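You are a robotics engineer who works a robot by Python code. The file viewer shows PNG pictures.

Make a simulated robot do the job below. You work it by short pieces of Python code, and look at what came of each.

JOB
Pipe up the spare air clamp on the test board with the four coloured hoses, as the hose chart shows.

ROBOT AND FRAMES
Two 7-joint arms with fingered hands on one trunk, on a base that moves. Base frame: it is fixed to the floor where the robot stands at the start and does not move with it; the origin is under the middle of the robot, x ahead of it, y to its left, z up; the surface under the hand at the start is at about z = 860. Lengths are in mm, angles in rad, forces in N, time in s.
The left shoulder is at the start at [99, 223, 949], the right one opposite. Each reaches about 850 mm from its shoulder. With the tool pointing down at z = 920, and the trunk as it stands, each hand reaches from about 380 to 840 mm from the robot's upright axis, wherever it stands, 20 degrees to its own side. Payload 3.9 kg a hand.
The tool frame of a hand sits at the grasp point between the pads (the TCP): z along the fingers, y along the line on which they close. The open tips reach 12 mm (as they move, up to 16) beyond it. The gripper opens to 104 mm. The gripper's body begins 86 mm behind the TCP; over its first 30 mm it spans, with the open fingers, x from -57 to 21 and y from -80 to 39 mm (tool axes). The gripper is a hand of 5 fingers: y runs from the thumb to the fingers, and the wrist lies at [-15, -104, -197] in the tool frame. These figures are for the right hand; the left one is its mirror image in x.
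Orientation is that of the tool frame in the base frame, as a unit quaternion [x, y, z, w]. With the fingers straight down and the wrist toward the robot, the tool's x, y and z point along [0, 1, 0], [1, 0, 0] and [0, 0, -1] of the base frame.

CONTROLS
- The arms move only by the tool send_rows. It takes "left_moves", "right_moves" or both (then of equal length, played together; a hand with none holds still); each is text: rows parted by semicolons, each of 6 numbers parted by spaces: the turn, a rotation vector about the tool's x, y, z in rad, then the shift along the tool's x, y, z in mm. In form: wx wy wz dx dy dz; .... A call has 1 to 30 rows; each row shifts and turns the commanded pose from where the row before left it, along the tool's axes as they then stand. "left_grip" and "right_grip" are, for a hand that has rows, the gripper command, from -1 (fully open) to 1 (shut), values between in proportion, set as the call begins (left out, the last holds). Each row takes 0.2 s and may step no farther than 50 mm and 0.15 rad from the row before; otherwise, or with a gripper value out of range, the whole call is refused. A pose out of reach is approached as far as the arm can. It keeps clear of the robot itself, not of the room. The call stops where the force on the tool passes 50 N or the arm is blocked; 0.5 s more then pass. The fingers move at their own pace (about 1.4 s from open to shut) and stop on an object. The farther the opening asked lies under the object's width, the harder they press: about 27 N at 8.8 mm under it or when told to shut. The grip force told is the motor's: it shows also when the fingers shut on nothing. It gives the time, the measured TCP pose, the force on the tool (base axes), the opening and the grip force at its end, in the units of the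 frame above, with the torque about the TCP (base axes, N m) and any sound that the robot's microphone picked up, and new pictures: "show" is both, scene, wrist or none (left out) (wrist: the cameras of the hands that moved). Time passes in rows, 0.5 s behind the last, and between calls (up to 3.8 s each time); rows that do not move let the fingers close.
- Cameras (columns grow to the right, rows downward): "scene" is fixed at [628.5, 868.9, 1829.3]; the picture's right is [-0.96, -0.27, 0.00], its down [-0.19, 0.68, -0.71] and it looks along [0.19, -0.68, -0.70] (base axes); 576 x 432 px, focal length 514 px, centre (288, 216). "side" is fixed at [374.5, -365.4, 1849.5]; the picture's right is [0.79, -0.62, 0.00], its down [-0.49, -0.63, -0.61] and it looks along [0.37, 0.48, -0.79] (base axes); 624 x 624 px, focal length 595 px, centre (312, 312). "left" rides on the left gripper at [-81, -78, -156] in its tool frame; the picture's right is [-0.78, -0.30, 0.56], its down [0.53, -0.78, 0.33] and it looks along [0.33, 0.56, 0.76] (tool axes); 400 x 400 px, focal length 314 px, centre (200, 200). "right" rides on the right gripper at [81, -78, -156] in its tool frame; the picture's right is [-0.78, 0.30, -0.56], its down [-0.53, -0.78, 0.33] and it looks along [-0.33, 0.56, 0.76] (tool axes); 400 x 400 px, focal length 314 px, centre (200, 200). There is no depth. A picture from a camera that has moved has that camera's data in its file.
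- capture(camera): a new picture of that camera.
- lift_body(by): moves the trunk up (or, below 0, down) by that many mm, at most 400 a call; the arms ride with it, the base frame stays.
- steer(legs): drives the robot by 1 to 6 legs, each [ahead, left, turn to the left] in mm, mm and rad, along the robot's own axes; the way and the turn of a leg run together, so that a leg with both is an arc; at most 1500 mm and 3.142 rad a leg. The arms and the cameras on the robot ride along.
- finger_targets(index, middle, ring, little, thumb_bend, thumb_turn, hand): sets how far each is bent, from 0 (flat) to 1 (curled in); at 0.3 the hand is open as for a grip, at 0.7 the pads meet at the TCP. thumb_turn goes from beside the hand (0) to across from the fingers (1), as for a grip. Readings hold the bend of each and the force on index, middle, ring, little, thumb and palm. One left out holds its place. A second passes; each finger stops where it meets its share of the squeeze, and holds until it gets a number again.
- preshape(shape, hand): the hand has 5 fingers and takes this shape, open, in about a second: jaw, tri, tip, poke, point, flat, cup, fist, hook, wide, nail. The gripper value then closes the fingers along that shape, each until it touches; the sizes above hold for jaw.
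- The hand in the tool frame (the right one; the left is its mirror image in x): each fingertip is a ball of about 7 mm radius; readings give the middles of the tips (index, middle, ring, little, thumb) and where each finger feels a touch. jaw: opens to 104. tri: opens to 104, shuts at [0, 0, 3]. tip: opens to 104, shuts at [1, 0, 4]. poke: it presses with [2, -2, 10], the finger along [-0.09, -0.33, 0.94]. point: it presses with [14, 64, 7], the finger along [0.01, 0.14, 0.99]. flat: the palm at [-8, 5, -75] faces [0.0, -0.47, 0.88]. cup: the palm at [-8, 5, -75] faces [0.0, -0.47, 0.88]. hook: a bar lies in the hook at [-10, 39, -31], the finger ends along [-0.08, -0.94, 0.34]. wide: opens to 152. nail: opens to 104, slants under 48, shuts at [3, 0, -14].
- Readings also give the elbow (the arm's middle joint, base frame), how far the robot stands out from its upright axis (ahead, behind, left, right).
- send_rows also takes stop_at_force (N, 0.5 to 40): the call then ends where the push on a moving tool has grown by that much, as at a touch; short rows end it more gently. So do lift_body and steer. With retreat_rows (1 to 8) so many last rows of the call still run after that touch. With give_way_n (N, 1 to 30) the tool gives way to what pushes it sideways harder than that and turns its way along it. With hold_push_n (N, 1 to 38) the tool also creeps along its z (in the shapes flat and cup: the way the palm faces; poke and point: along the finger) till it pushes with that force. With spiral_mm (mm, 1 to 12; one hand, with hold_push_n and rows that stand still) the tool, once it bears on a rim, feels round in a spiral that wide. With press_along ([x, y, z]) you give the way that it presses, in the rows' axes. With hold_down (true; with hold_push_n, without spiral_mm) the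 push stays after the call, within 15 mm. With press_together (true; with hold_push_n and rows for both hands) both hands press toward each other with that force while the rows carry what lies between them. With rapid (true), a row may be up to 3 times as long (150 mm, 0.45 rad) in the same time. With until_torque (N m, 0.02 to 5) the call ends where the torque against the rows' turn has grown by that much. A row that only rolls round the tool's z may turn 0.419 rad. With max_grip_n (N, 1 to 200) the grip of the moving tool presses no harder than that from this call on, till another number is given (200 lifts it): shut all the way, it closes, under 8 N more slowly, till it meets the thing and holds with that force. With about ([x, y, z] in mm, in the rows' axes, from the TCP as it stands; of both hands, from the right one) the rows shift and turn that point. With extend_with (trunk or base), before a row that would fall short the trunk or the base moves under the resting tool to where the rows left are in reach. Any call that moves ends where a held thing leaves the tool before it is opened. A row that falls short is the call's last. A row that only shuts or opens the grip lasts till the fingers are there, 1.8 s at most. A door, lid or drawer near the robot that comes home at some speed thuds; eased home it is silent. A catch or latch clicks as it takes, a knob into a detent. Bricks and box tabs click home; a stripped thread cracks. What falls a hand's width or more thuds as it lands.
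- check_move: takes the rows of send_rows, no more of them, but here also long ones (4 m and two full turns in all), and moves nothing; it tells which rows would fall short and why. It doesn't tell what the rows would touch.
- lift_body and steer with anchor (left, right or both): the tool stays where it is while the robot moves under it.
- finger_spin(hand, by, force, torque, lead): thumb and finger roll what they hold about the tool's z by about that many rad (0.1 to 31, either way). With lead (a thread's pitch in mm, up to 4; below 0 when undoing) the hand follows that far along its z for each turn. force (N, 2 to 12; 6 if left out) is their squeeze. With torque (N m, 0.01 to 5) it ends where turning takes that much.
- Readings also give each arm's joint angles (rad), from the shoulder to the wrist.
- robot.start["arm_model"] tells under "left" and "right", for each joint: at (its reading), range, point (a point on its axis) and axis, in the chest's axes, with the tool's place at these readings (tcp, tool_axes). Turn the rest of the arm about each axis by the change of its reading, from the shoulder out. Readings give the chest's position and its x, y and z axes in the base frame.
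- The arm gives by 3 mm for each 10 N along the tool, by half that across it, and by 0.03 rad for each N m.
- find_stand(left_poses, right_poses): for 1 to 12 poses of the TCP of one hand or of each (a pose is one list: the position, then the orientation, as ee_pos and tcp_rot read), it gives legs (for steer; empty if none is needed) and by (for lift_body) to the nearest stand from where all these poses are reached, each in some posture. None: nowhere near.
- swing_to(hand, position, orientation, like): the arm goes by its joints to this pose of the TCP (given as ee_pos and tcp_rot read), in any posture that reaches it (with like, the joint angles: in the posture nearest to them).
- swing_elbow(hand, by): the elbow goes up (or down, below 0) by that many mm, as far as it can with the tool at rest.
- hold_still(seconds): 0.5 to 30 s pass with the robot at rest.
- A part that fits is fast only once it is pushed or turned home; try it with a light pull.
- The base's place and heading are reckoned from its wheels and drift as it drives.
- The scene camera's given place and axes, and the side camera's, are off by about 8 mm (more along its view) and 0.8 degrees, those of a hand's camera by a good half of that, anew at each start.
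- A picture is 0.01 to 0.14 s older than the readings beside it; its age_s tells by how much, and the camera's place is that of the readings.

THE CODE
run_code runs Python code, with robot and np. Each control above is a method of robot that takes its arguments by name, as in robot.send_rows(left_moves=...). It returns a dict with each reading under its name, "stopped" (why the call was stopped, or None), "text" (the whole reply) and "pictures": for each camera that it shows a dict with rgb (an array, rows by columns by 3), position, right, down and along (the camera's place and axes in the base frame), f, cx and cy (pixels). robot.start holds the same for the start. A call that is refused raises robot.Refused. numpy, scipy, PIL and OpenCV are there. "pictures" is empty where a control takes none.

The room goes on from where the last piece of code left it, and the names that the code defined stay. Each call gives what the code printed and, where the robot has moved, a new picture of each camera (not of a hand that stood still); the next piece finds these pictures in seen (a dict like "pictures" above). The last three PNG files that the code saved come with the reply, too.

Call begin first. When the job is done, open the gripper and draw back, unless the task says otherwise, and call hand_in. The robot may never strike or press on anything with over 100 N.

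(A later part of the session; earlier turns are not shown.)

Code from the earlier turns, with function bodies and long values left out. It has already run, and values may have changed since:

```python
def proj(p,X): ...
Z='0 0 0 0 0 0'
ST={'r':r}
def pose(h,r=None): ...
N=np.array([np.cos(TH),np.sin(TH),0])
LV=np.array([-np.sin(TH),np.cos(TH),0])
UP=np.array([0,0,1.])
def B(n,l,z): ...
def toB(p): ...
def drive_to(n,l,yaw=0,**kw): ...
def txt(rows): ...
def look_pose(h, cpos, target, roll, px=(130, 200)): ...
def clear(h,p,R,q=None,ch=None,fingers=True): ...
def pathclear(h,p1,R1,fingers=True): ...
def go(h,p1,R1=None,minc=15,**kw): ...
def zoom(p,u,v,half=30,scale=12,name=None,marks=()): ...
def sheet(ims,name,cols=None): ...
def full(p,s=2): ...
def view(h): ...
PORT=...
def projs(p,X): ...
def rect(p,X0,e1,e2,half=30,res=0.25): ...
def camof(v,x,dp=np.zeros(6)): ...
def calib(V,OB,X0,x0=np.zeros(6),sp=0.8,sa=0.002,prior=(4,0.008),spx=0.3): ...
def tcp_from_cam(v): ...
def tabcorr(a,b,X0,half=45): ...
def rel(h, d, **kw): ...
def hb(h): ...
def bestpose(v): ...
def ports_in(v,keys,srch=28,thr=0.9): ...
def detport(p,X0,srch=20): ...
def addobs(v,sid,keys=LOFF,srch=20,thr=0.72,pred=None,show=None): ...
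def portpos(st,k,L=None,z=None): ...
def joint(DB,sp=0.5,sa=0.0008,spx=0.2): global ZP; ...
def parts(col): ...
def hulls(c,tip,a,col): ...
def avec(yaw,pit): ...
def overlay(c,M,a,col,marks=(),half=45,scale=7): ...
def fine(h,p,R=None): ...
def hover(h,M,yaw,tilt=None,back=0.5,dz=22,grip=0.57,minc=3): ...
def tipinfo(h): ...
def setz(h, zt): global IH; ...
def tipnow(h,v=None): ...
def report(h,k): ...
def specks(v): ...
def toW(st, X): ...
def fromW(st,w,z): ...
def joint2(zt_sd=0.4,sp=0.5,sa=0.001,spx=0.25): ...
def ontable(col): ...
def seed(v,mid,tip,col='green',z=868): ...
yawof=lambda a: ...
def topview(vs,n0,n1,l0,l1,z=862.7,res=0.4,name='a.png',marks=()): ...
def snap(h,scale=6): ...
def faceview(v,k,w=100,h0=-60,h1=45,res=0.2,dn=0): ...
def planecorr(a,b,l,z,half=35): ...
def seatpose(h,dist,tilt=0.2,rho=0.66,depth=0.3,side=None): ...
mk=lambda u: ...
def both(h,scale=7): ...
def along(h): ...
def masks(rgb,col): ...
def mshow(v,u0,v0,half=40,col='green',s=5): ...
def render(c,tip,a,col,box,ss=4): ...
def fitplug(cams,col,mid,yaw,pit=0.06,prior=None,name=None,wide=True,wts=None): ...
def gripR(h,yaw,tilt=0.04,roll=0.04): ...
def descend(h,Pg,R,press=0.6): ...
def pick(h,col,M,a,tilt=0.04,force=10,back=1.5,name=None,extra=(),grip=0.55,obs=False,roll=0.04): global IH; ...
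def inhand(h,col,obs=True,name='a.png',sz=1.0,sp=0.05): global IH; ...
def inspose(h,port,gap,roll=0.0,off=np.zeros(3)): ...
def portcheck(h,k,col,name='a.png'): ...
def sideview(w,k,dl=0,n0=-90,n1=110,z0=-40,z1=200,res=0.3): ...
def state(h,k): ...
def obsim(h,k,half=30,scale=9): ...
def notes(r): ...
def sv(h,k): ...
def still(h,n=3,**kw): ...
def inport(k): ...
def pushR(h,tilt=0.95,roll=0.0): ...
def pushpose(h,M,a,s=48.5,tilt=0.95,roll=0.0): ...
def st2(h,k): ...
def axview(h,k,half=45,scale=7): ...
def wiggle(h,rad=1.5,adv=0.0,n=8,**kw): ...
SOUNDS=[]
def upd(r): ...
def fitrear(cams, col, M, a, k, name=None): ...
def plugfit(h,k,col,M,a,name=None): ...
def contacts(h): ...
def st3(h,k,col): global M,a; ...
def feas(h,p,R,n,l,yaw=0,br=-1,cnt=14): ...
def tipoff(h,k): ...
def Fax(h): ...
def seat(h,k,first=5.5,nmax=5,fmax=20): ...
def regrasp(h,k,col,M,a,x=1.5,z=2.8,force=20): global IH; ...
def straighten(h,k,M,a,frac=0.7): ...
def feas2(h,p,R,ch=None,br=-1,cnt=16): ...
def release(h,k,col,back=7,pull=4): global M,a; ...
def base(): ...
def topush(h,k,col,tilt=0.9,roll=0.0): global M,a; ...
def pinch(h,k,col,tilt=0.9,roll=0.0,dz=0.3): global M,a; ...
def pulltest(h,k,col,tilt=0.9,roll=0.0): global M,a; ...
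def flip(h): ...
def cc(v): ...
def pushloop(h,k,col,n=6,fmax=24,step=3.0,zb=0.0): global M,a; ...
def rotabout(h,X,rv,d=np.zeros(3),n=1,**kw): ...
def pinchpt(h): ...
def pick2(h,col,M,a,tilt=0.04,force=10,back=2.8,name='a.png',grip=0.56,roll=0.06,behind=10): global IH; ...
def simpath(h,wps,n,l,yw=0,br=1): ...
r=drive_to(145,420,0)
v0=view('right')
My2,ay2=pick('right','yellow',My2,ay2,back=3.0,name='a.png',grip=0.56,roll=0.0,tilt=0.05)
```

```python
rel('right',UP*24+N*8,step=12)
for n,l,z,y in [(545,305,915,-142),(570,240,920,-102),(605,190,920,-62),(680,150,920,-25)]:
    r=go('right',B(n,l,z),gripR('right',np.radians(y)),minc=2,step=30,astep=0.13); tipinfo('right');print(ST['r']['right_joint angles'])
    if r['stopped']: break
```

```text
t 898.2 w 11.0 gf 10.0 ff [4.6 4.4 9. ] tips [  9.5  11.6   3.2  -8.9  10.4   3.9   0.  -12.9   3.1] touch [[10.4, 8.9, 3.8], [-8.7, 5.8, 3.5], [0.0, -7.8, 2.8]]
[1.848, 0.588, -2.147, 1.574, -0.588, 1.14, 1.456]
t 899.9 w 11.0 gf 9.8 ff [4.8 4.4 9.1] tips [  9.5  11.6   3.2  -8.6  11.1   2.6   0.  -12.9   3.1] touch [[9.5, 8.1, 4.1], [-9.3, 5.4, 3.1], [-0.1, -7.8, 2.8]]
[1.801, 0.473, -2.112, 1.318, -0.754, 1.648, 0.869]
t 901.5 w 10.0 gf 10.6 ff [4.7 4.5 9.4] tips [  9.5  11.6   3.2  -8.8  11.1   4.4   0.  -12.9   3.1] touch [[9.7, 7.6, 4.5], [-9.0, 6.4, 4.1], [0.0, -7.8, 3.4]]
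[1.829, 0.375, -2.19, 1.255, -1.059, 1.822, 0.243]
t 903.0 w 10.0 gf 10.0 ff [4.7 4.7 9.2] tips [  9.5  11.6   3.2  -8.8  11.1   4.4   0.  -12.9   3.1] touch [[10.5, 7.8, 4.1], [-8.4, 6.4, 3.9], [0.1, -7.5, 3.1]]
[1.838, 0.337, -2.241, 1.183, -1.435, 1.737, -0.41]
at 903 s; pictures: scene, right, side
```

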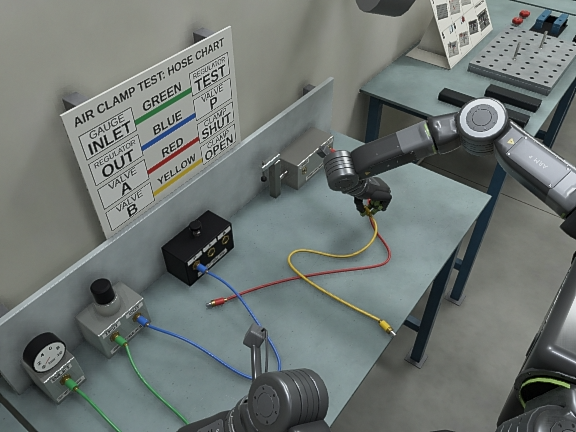

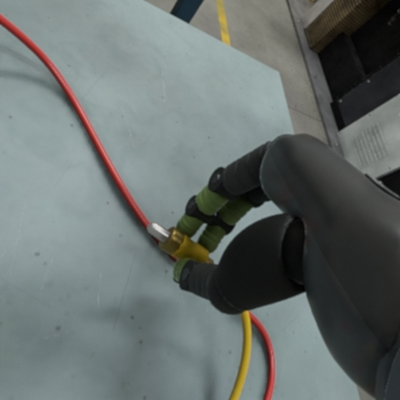

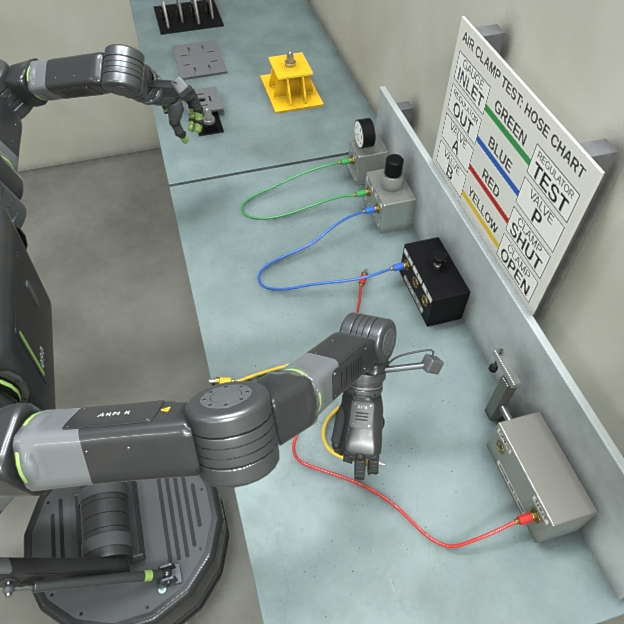

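```python
r=go('right',B(790,110,925),gripR('right',np.radians(5)),minc=2,step=30,astep=0.13); tipinfo('right');print(ST['r']['right_joint angles'])
```

```text
t 905.1 w 10.0 gf 10.0 ff [4.6 4.6 9.1] tips [  9.5  11.6   3.2  -8.8  11.1   4.4   0.  -12.9   3.1] touch [[9.7, 7.4, 3.3], [-8.7, 5.9, 3.8], [-1.1, -7.4, 2.9]]
[1.737, 0.286, -2.176, 0.822, -1.731, 1.496, -1.105]
at 905 s; pictures: scene, right, side
```

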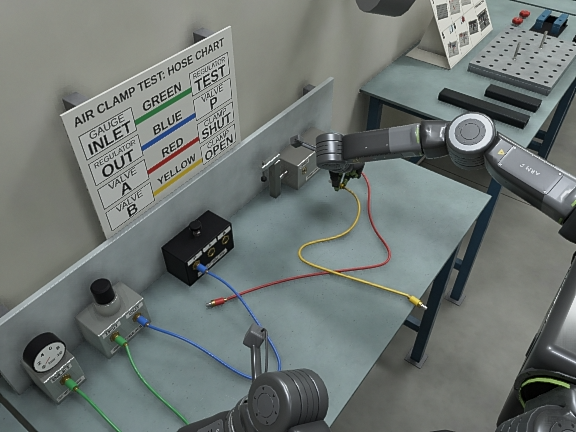

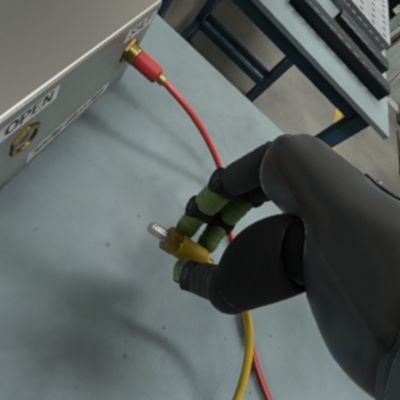

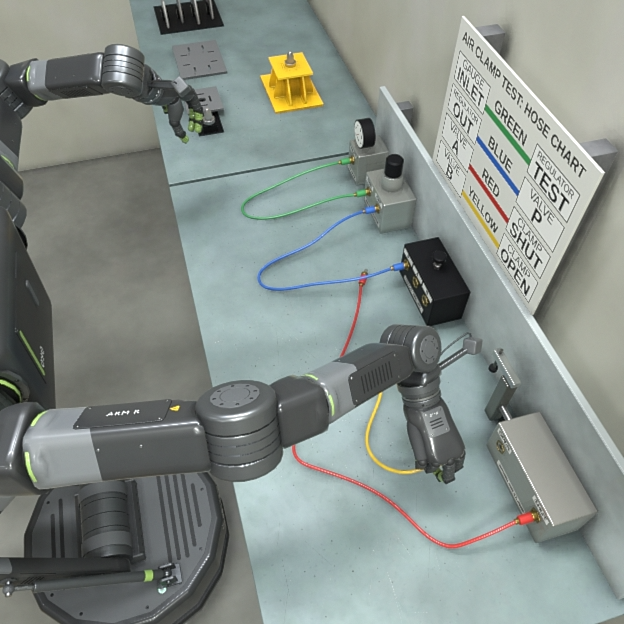

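```python
go('left',B(560,640,1040),gripR('left',np.radians(-105)),astep=0.14)
go('left',B(580,330,940),gripR('left',np.radians(-170)),astep=0.14,grip=0.5); still('left',1)
print(ST['r']['left_joint angles']); tipinfo('right')
vl=view('left')
topview([vl],400,780,180,440,z=863,res=0.45,name='a.png')
```

```text
[1.496, 0.34, -1.573, 1.637, 1.578, -0.855, -0.126]
t 911.5 w 11.4 gf 9.8 ff [4.  5.6 9.4] tips [  9.7  12.3   4.1  -8.3  10.3   4.   -0.3 -13.5   1.8] touch [[9.7, 6.2, 3.9], [-7.8, 6.3, 4.3], [0.2, -8.2, 3.4]]
at 911 s; pictures: scene, left, side, a.png
```

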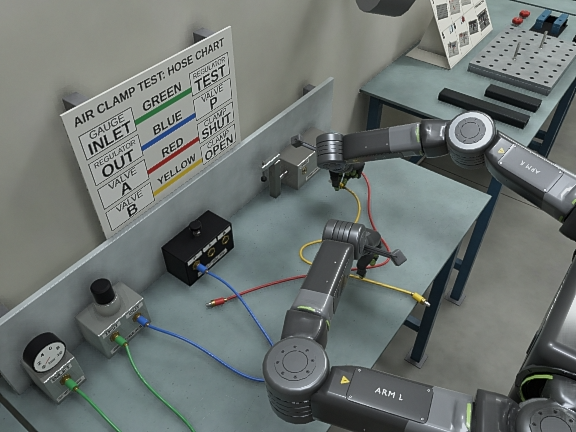

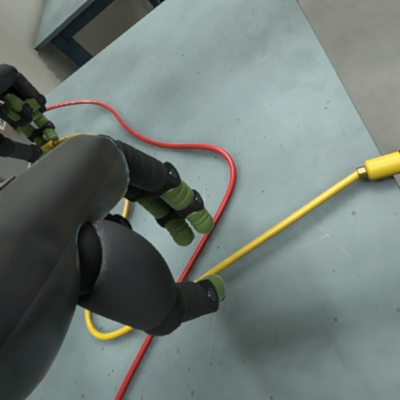

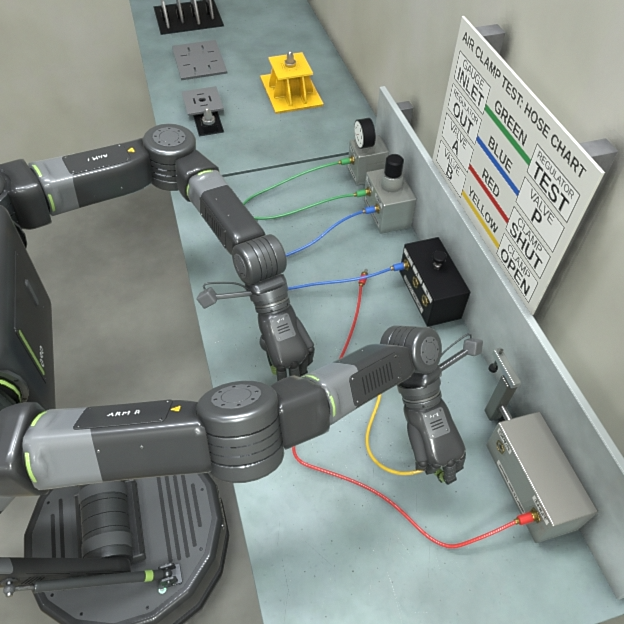

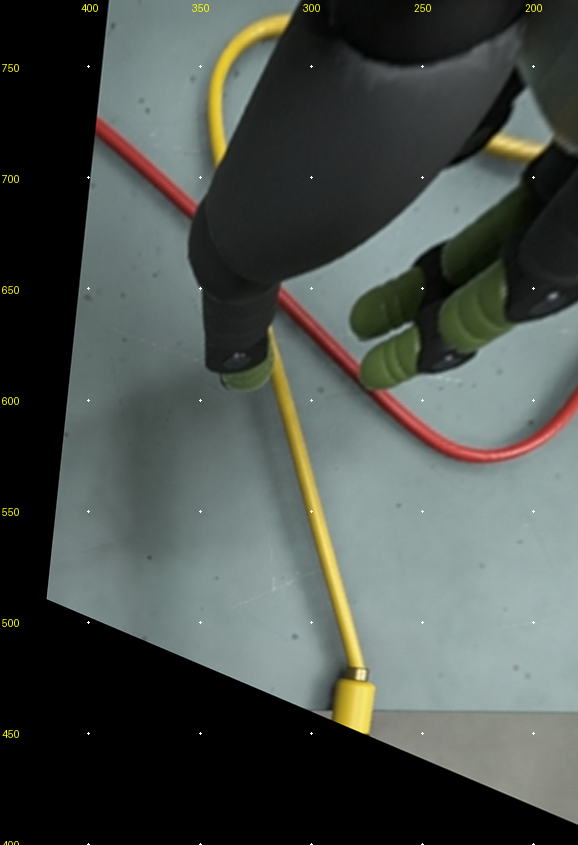

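```python
Rl=gripR('left',np.radians(-165),0.03,0.0)
go('left',B(530,294,890),Rl,minc=2,grip=0.55)
vl=view('left');c=cc(vl)
topview([vl],470,590,240,350,z=866,res=0.2,name='b.png',marks=[B(530,294,866)])
fine('left',B(530,294,876))
r=rel('left',[0,0,-5.5],step=0.9,stop_at_force=2.0); hb('left')
upd(robot.send_rows(left_moves=';'.join([Z]*5),left_grip=1.0,max_grip_n=8)); tipinfo('left')
rel('left',UP*1.0+avec(np.radians(20),0)*45,step=12); tipinfo('left')
rel('left',avec(np.radians(50),0)*110,step=18); tipinfo('left'); hb('left'); tipinfo('right')
```

```text
left B [530.38 295.73 871.4 ] F [-0.67 -0.48  1.6 ] w 23.5 gf 0.1 ff [0.0, 2.0, 0.0, 0.0, 0.0, 0.0] []
t 916.0 w 0.1 gf 7.8 ff [0.1 2.3 2.8] tips [-10.2   3.7   4.5   8.1   5.2   4.9  -0.2 -13.1   4.9] touch [[11.1, 2.8, 12.8], [-2.9, -17.1, 14.1]]
t 917.4 w 0.1 gf 7.6 ff [0.1 2.9 1.6] tips [-10.    3.3   4.2   8.1   4.1   4.7  -0.5 -11.9   4.9] touch [[11.7, 3.4, 13.0], [-3.8, -16.7, 13.4]]
t 919.2 w 0.1 gf 7.9 ff [0.  3.2 0.9] tips [-10.    3.3   4.2   8.1   4.1   4.7  -0.5 -11.9   4.9] touch [[12.2, 3.5, 12.8], [-2.8, -18.1, 13.8]]
left B [643.96 393.55 875.  ] F [-1.26 -1.15  3.4 ] w 0.1 gf 7.9 ff [0.0, 3.2, 0.0, 0.0, 0.9, 0.0] []
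t 919.2 w 10.5 gf 10.2 ff [4.  4.8 8.9] tips [  9.7  12.3   4.1  -8.3  10.3   4.    0.2 -13.1   2.3] touch [[10.3, 6.7, 4.1], [-8.3, 5.6, 3.8], [-0.8, -8.0, 2.8]]
at 919 s; pictures: scene, left, side, b.png
```

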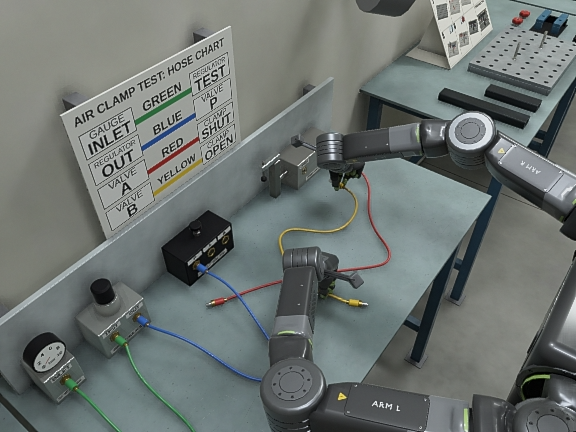

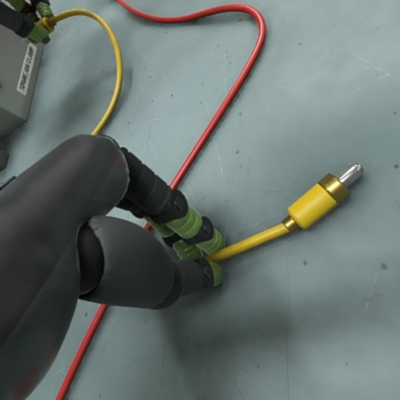

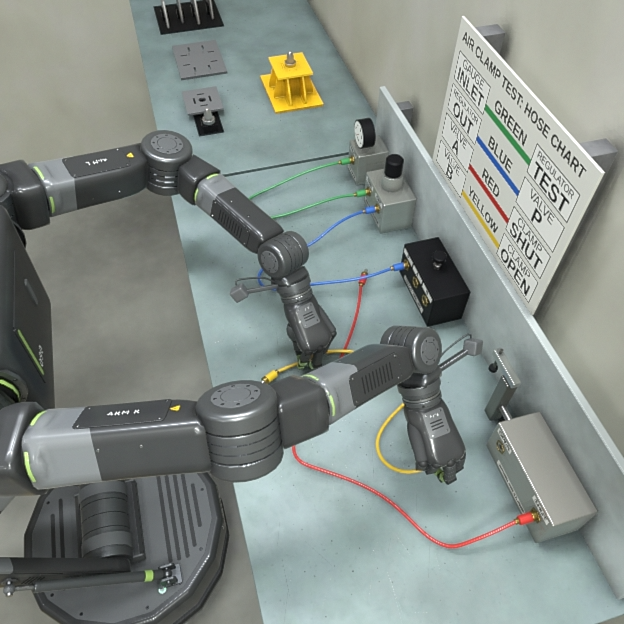

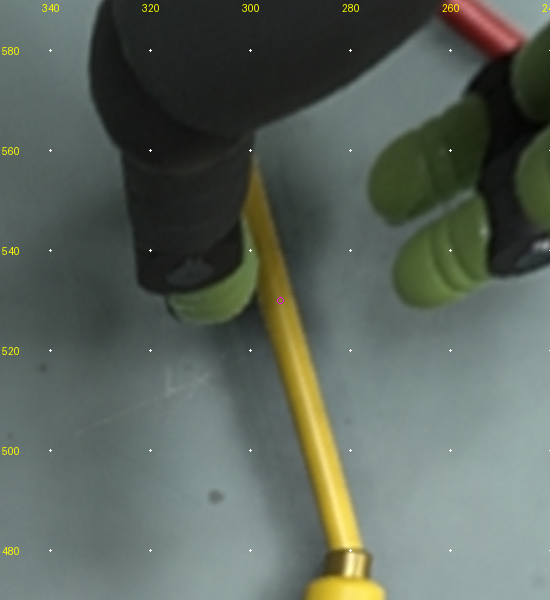

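```python
upd(robot.send_rows(left_moves=';'.join([Z]*2),left_grip=0.55))
rel('left',UP*80,step=30)
go('left',B(600,620,1040),gripR('left',np.radians(-90),0.1),astep=0.145)
r=drive_to(280,335,anchor='right'); print(r['stopped'],base()); tipinfo('right'); hb('right'); print(ST['r']['right_joint angles'])
VS=[]
for (n,l,z,y,t) in [(775,115,935,22,0.5)]:
    R=gripR('right',np.radians(y),t,0)
    go('right',B(n,l,z),R,minc=5,astep=0.14); still('right',1)
    v=view('right');VS.append(v);print('cam',toB(v['position']),[proj(cc(v),PORT[k]).round() for k in ('OPEN',)]);o=ports_in(v,['OPEN'],15,0.3)
tipinfo('right');print(ST['r']['right_joint angles'])
```

```text
None (np.float64(282.7224750295462), np.float64(338.00192619742216), np.float64(-0.004167856839910278))
t 929.4 w 12.7 gf 9.6 ff [4.1 5.2 9. ] tips [  9.7  12.3   4.1  -9.2  10.5   3.7  -0.6 -13.3   1.7] touch [[10.1, 8.4, 3.1], [-8.7, 6.2, 4.2], [-1.5, -7.7, 3.0]]
right B [788.91 113.03 925.3 ] F [-0.3  -0.33 -0.7 ] w 12.7 gf 9.6 ff [4.1, 5.2, 0.0, 0.0, 9.0, 0.0] []
[1.85, 0.407, -2.161, 1.566, -1.721, 1.651, -0.541]
cam [ 741.87  184.79 1110.5 ] [array([ 64., 158.])]
OPEN [905.62 108.94 914.9 ] 0.987
t 931.0 w 13.1 gf 9.9 ff [3.9 5.1 9.1] tips [  8.8  11.9   2.4  -9.2  10.5   3.7  -0.9 -13.1   2.3] touch [[10.3, 6.5, 2.8], [-9.3, 6.7, 4.1], [-1.0, -8.2, 2.9]]
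[1.88, 0.688, -2.213, 2.084, -2.335, 1.464, -0.215]
at 931 s; pictures: scene, right, left, side
```

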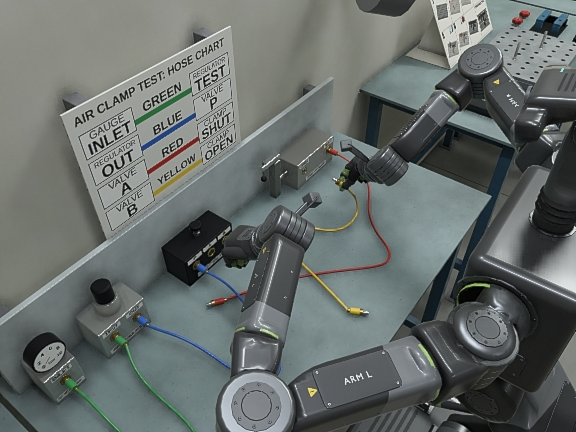

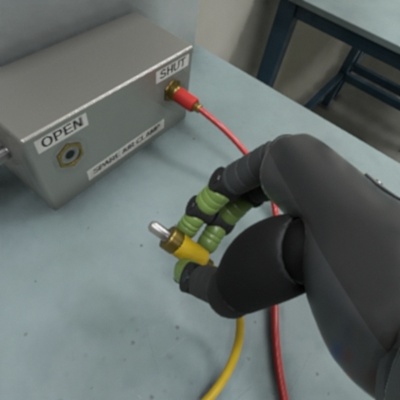

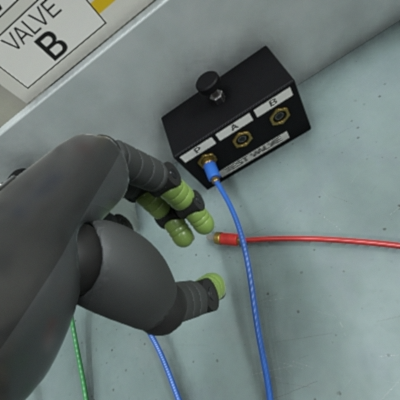

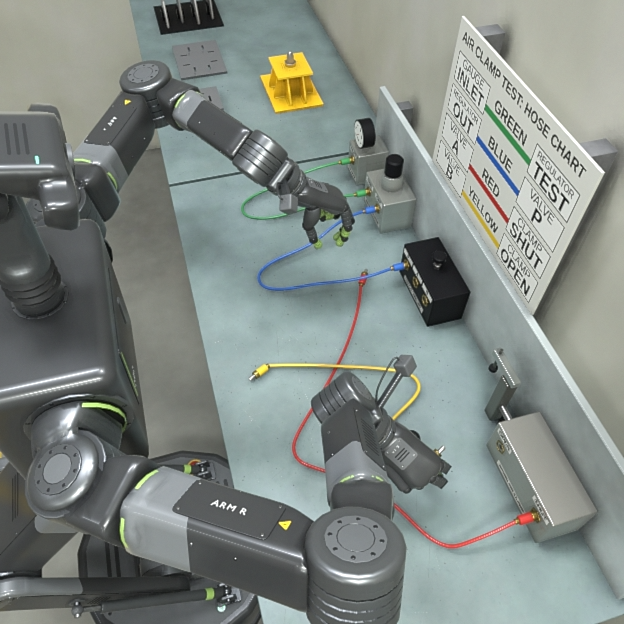

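```python
PORT['OPEN']=B(905.5,108.9,914.8);AX=avec(-0.005,0)
aa=np.array([99,2,-4.]);IH=(np.array([2.6,0.2,3.8]),aa/np.linalg.norm(aa))
p,R=inspose('right',PORT['OPEN'],22,-0.1)
go('right',p,R,minc=2,step=25,astep=0.14); tipinfo('right');print(ST['r']['right_joint angles'])
po,Ro=look_pose('left',B(770,560,1030),B(880,130,900),-2.8,(310,150))
go('left',po,Ro,astep=0.14); print('elbow',toB(np.array(ST['r']['left_elbow'])))
v,M_,a_=inhand('right','yellow',obs=True,name='a.png',sp=0.08)
tipinfo('right')
```

```text
t 932.6 w 13.1 gf 10.0 ff [3.7 5.1 8.5] tips [  8.8  11.9   2.4  -9.2  10.5   3.7  -2.1 -12.6   2.1] touch [[10.0, 6.4, 3.1], [-8.8, 6.0, 3.8], [-1.2, -7.9, 2.4]]
[1.765, 0.349, -2.061, 1.157, -1.63, 1.63, -0.831]
elbow [ 486.94  818.54 1100.5 ]
fit mid [852.05 110.44 915.98] yaw -1.5 pitch -0.7 tip [882.03 109.65 915.59] cost 130
in tool [ 2.13 -0.04  2.4 ] [99.9   3.66 -2.38]
t 936.8 w 10.5 gf 10.3 ff [3.7 4.8 8.6] tips [  8.8  11.9   2.4  -9.2  10.5   3.7   0.8 -13.1   4.1] touch [[10.5, 6.8, 2.8], [-8.8, 5.8, 4.2], [-1.4, -8.6, 3.9]]
at 937 s; pictures: scene, right, left, side, a.png
```

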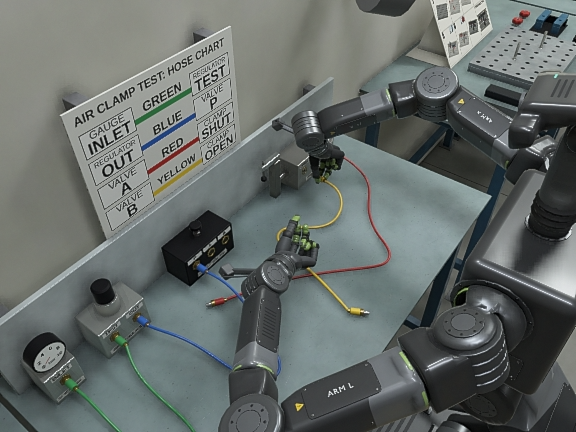

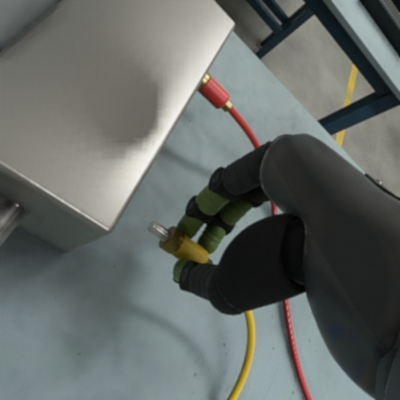

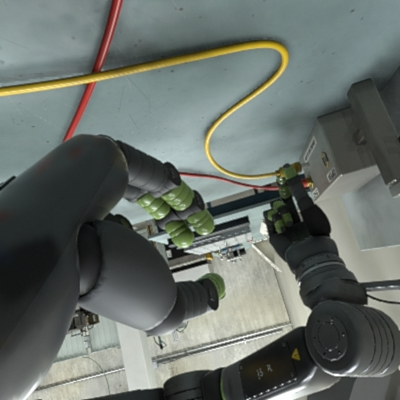

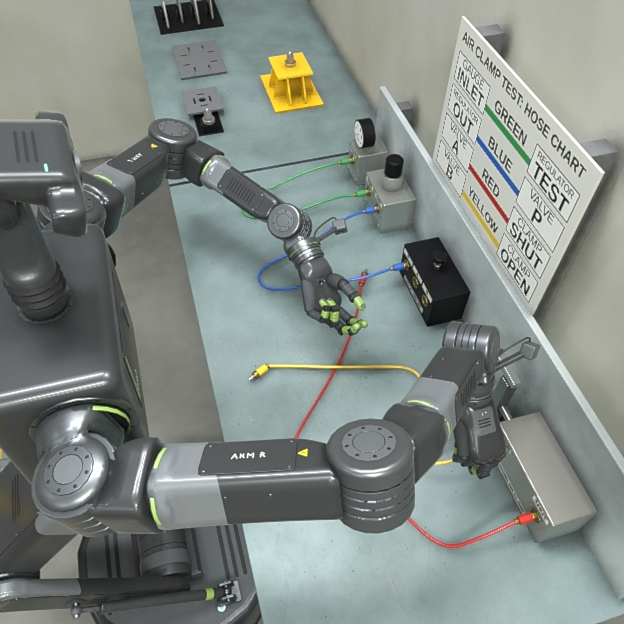

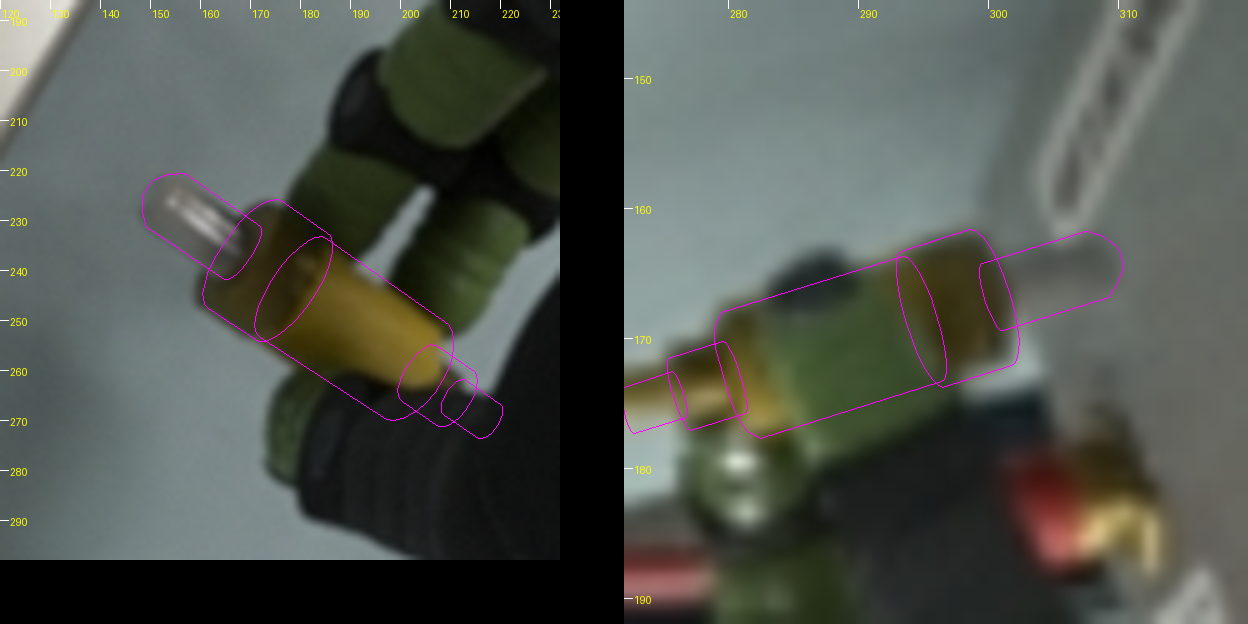

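```python
IH=(IH[0]+[0,-0.1,0.5],IH[1])
p,R=inspose('right',PORT['OPEN'],6,-0.1)
fine('right',p,R); d=tipoff('right','OPEN');print(d)
if np.hypot(d[1],d[2])>0.7: rel('right',(-LV*d[1]-UP*d[2])*0.7)
portcheck('right','OPEN','yellow',name='b.png')
r=rel('right',AX*12,step=0.75,stop_at_force=3.5)
state('right','OPEN')
portcheck('right','OPEN','yellow')
```

```text
[-6.56  0.04 -0.99]
tip-port [-6.12  1.11 -1.07] axis [57.3   0.02 -0.54]
tip-port [ 4.03 -0.7  -0.92] F [-3.19 -0.63  0.  ] []
t 942.0 w 11.6 gf 10.2 ff [4.6 5.2 9.2] tips [  8.8  11.9   2.4  -7.7  11.6   3.   -1.5 -12.7   2.6] touch [[10.2, 8.7, 3.7], [-7.7, 7.5, 5.1], [-1.1, -7.8, 3.3]]
tip-port [ 4.19 -0.56 -1.54] axis [57.3  -0.04 -0.65]
at 942 s; pictures: scene, right, side, b.png, a.png
```

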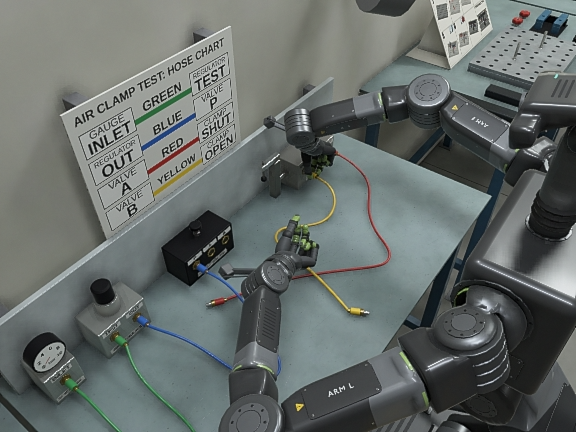

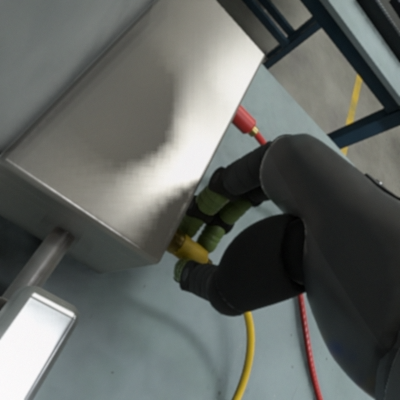

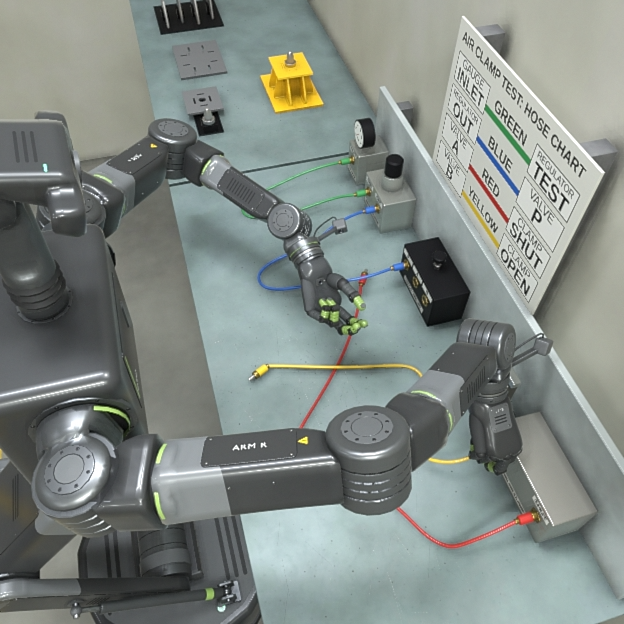

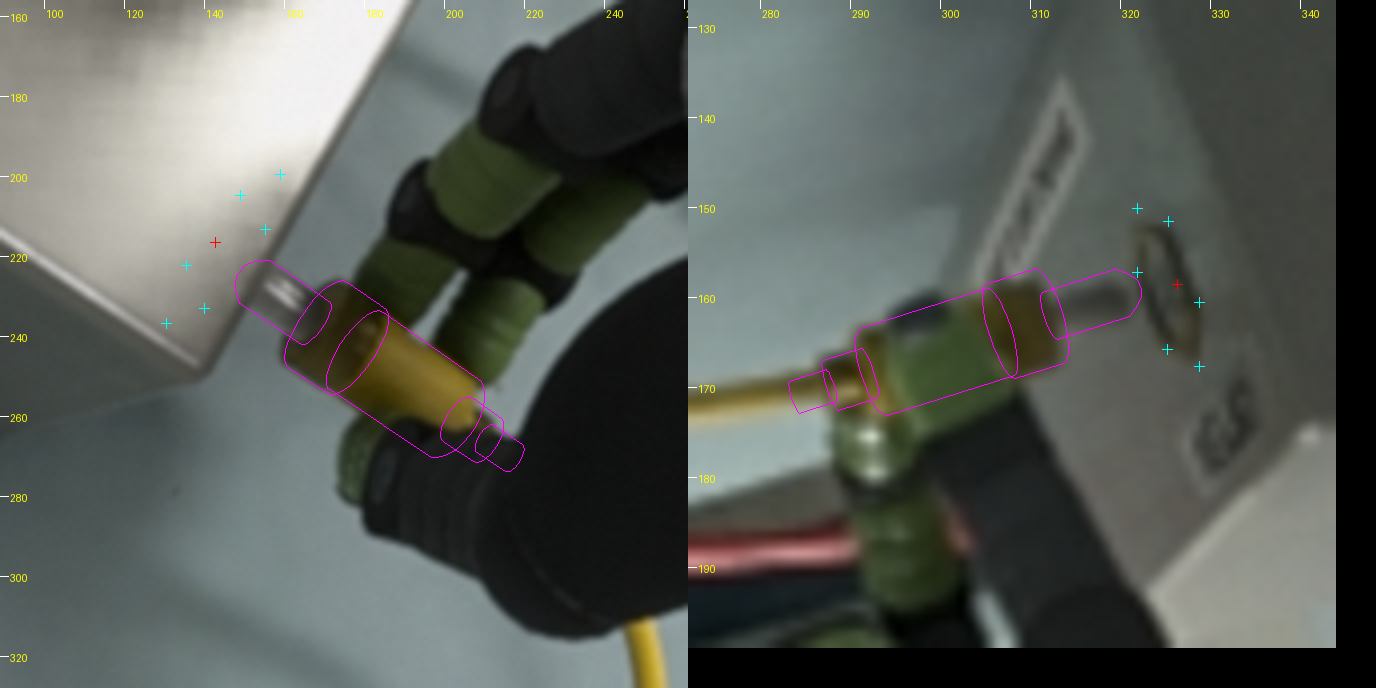

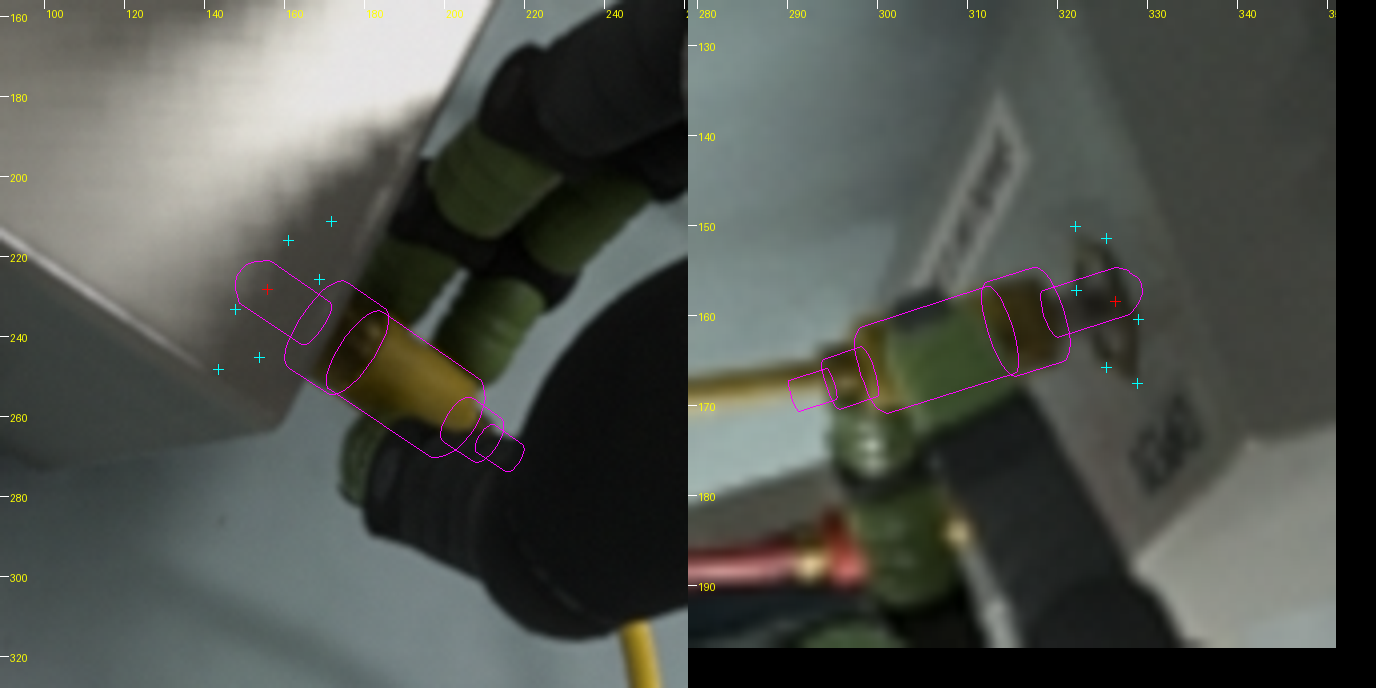

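```python
rel('right',UP*1.3+LV*0.3+AX*1.0); state('right','OPEN')
for i in range(3):
    r=rel('right',AX*2.3,step=0.8); state('right','OPEN')
    if Fax('right')>5.5 or r['stopped']: break
portcheck('right','OPEN','yellow')
```

```text
tip-port [ 5.33  0.57 -0.87] F [-4.53 -0.52 -0.3 ] []
t 942.5 w 11.6 gf 9.9 ff [5.4 5.3 8.7] tips [  9.4  12.    4.4  -8.1  11.6   2.8  -1.5 -12.7   2.6] touch [[10.0, 8.2, 3.6], [-8.1, 6.5, 4.4], [-1.5, -9.2, 2.7]]
tip-port [ 7.47  0.91 -0.36] F [-5.89 -1.71 -0.2 ] []
t 943.5 w 11.7 gf 10.0 ff [5.9 5.5 8.9] tips [  9.4  12.    4.4  -8.1  11.6   2.8  -1.5 -12.7   2.6] touch [[9.9, 7.4, 3.1], [-7.8, 7.7, 4.5], [-1.0, -8.0, 2.4]]
tip-port [ 7.74  0.91 -0.51] axis [57.3  -0.05 -0.72]
at 944 s; pictures: scene, right, side, a.png
```

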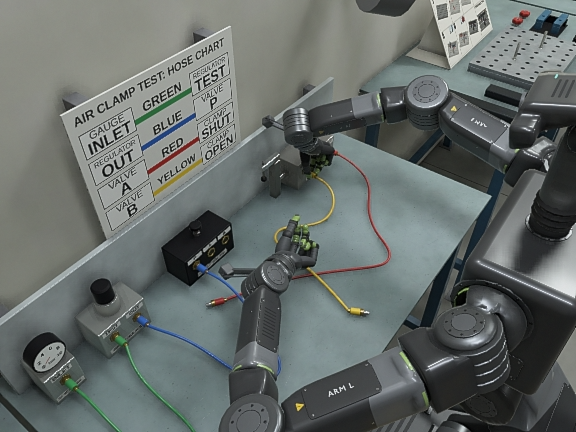

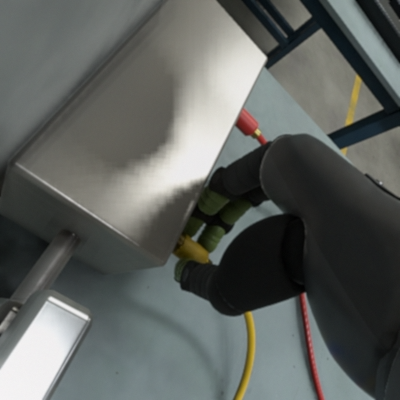

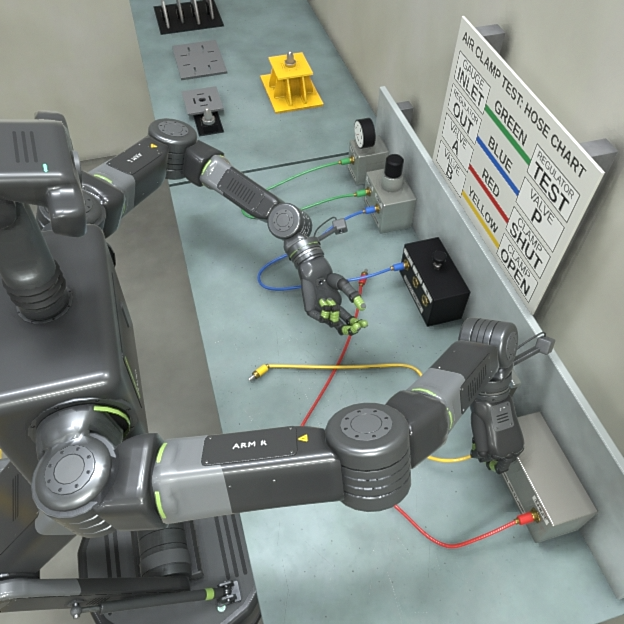

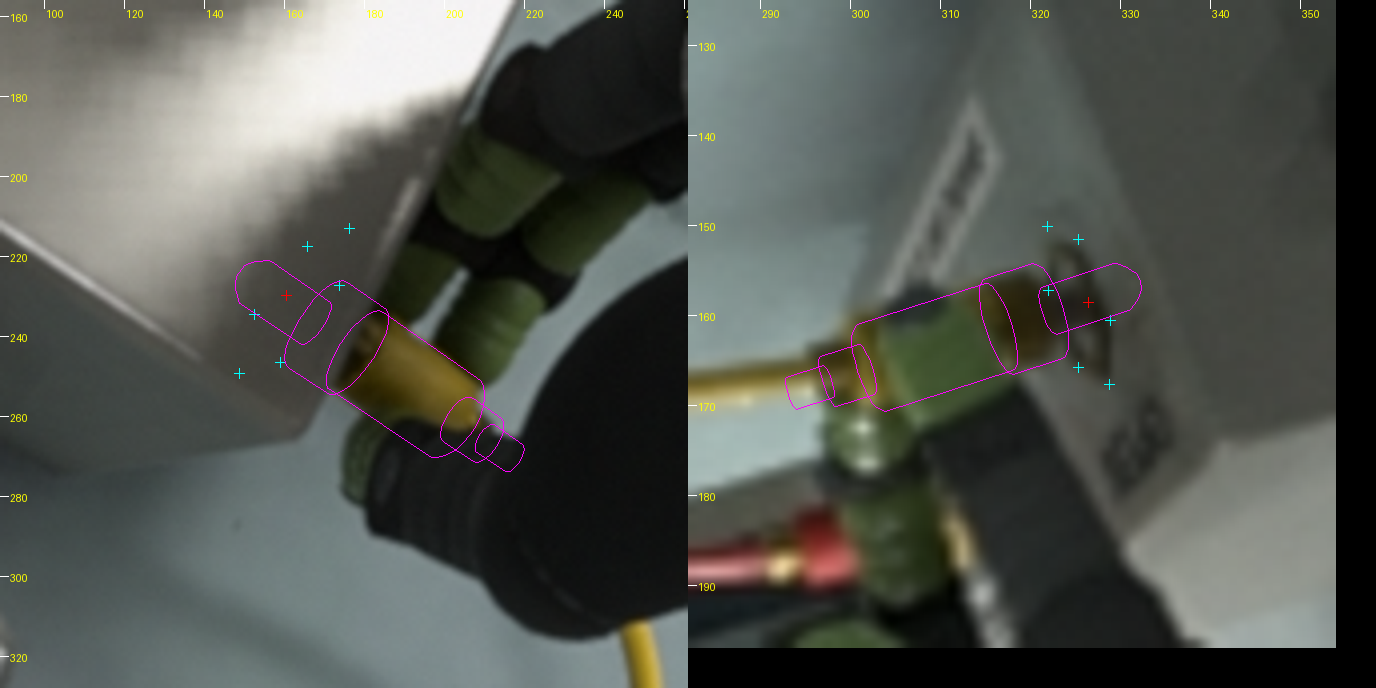

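```python
n0=len(SOUNDS)
rel('right',UP*1.2-LV*1.0+AX*1.0,step=1.0); state('right','OPEN')
still('right',3,max_grip_n=24); state('right','OPEN')
for i in range(5):
    r=rel('right',AX*2.8,step=1.5); state('right','OPEN')
    t=[x for x in ST['r']['right_touch'] if x]
    if len(SOUNDS)>n0 or Fax('right')>19 or r['stopped'] or len(t)<3 or max(x[2] for x in t)>7: break
portcheck('right','OPEN','yellow')
```

```text
tip-port [ 8.51 -0.13 -0.18] F [-5.96 -0.99 -1.7 ] []
t 944.1 w 11.8 gf 10.2 ff [4.9 5.5 8.8] tips [  9.4  12.    4.4  -8.1  11.6   2.8  -0.7 -13.5   1.3] touch [[10.7, 8.4, 3.1], [-8.4, 7.6, 5.1], [-0.3, -7.3, 2.9]]
tip-port [ 7.3  -1.68  0.74] F [-6.12 -1.02 -0.74] []
t 945.1 w 8.5 gf 24.3 ff [ 9.2 13.4 19.5] tips [  9.2  10.4   3.1  -4.2  10.    3.6  -0.3 -12.7   2. ] touch [[10.1, 8.2, 4.6], [-4.8, 7.2, 3.7], [0.0, -7.8, 4.3]]
tip-port [ 8.48 -1.18  1.42] F [-11.16  -1.45   0.2 ] []
t 945.7 w 8.3 gf 23.8 ff [10.  14.  20.2] tips [  8.2  11.3   2.9  -4.2  10.    3.6  -0.4 -11.3   1.8] touch [[8.8, 8.1, 4.4], [-4.6, 6.5, 5.0], [-0.9, -8.5, 4.3]]
tip-port [ 9.76 -2.34  1.22] F [-13.13  -1.38   0.3 ] []
t 946.2 w 8.2 gf 24.1 ff [10.4 13.6 20.5] tips [  8.2  11.3   2.9  -4.2  10.    3.6  -0.4 -11.3   1.8] touch [[10.5, 6.8, 4.1], [-5.1, 6.2, 4.4], [-1.4, -8.4, 4.2]]
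tip-port [11.49 -2.24  0.56] F [-17.49  -3.13   1.9 ] []
t 946.9 w 7.7 gf 23.3 ff [11.9 14.3 21.2] tips [  8.2  11.3   2.9  -5.7   9.5   2.7  -0.4 -11.3   1.8] touch [[10.5, 6.5, 4.6], [-3.7, 5.8, 5.0], [-0.9, -8.3, 4.6]]
tip-port [13.8  -2.1   1.86] F [-16.21  -1.75   1.5 ] []
t 947.8 w 8.2 gf 24.1 ff [14.5 10.8 19.4] tips [  5.3  10.8   3.9  -8.1  10.7   2.9  -2.9 -10.8   1.7] touch [[6.5, 7.6, 4.7], [-8.2, 6.6, 4.2], [-2.7, -7.4, 3.3]]
tip-port [18.61 -2.88  8.72] F [-17.44  -1.92  11.6 ] []
t 948.7 w 8.4 gf 12.8 ff [22.9  8.4 16.6] tips [ 6.4  7.1  2.1 -9.1  7.6  2.1 -2.5 -4.6 -1.5] touch [[12.5, 24.3, -25.0], [-6.0, 5.1, 9.1], [0.0, -5.6, 7.9]]
tip-port [19.17 -2.87  8.89] axis [57.29 -0.69 -0.45]
at 949 s; pictures: scene, right, left, side, a.png
```

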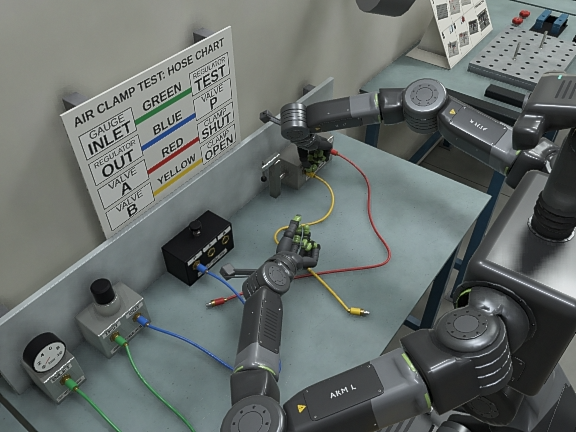

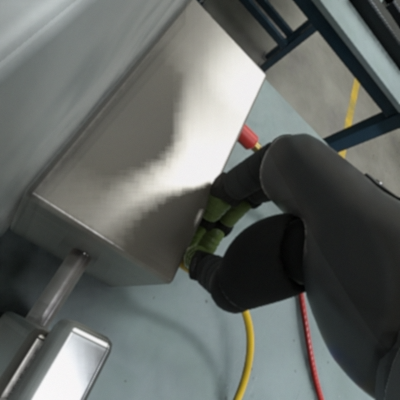

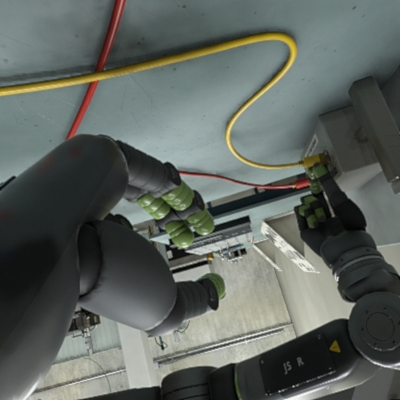

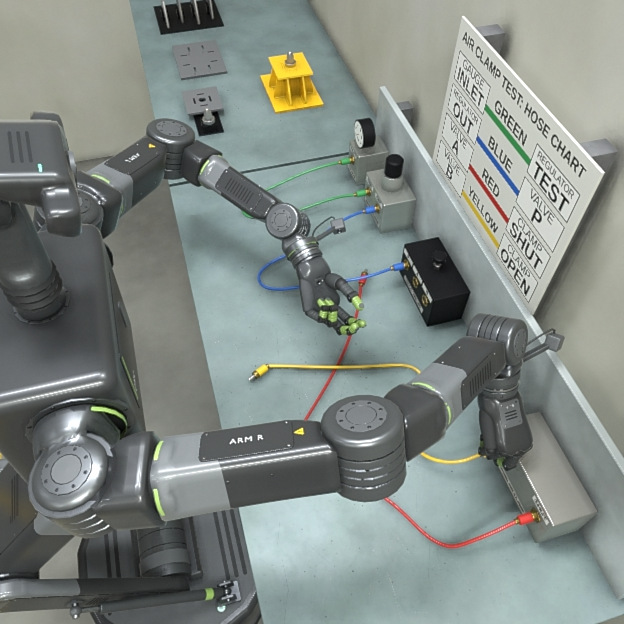

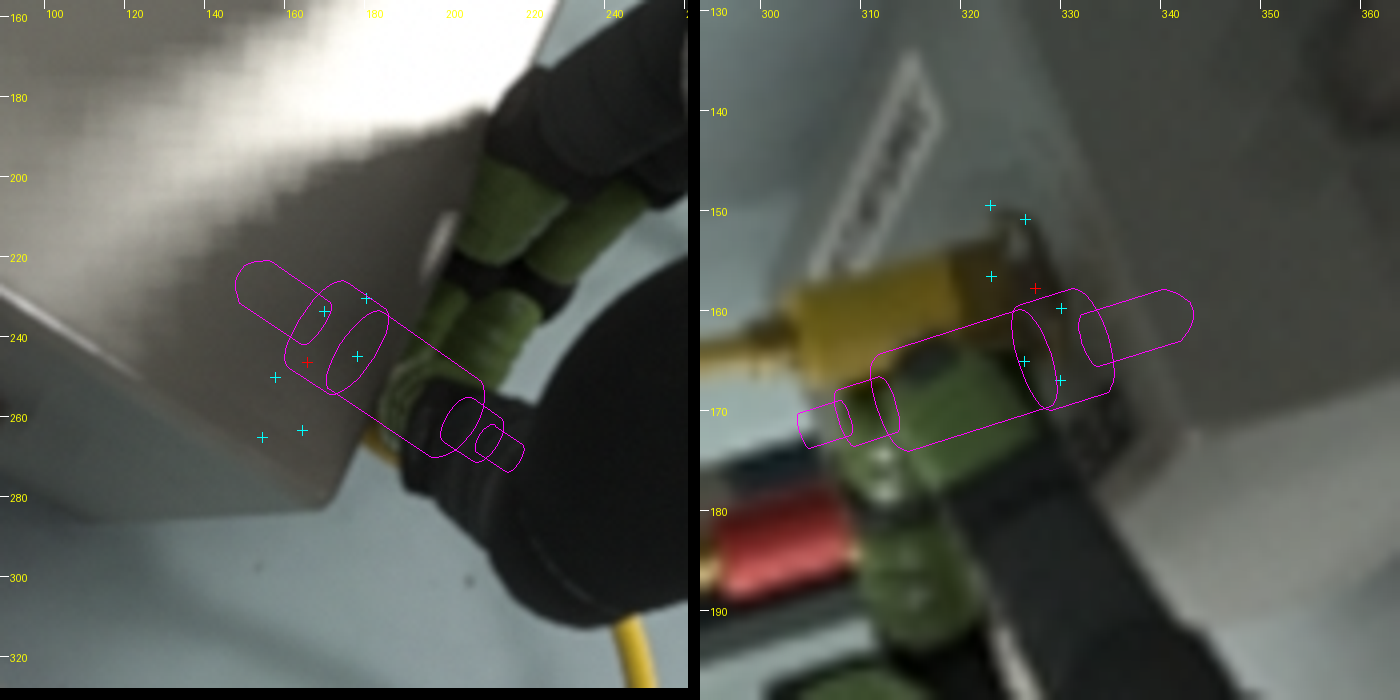

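```python
upd(robot.send_rows(right_moves=txt([np.r_[0,0,0,pose('right')[1].inv().apply(UP*2.0-AX*2.0)]]*3),right_grip=0.55)); hb('right')
rel('right',-AX*24+UP*6,step=8); hb('right')
M=PORT['OPEN']-AX*19.5-UP*1.0;a=avec(yawof(AX),0.05)
M,a=plugfit('right','OPEN','yellow',M,a,'b.png')
TI,RO=0.68,0.0
topush('right','OPEN','yellow',TI,RO)
```

```text
right B [888.76 110.89 926.9 ] F [-8.13  3.64  0.3 ] w 23.0 gf 0.0 ff [7.6, 0.0, 0.0, 0.0, 0.1, 0.0] []
right B [865.53 107.3  933.6 ] F [0.63 0.04 0.  ] w 23.0 gf 0.1 ff [0.0, 0.1, 0.0, 0.0, 0.0, 0.0] []
depth 8.0 yaw 2.6 pitch 3.8 mouth -0.5 0.4 ferrule-port [-38.91  -2.09  -2.2 ] balls-ferrule [  9.46 -17.33  15.1 ] [-1.35 20.06 19.43]
depth 4.3 yaw 0.9 pitch 2.9 mouth -0.2 1.1 ferrule-port [-42.64  -0.66  -1.03] balls-ferrule [ -1.24 -22.05  12.11] [-1.72 15.65 13.23]
[1.801, 0.464, -2.194, 1.7, -2.231, 1.543, 0.056]
right B [856.58 104.36 929.9 ] F [ 0.22 -0.56 -0.1 ] w 26.0 gf 0.0 ff [0.1, 0.0, 0.1, 0.1, 0.0, 0.1] []
at 958 s; pictures: scene, right, side, b.png, a.png
```

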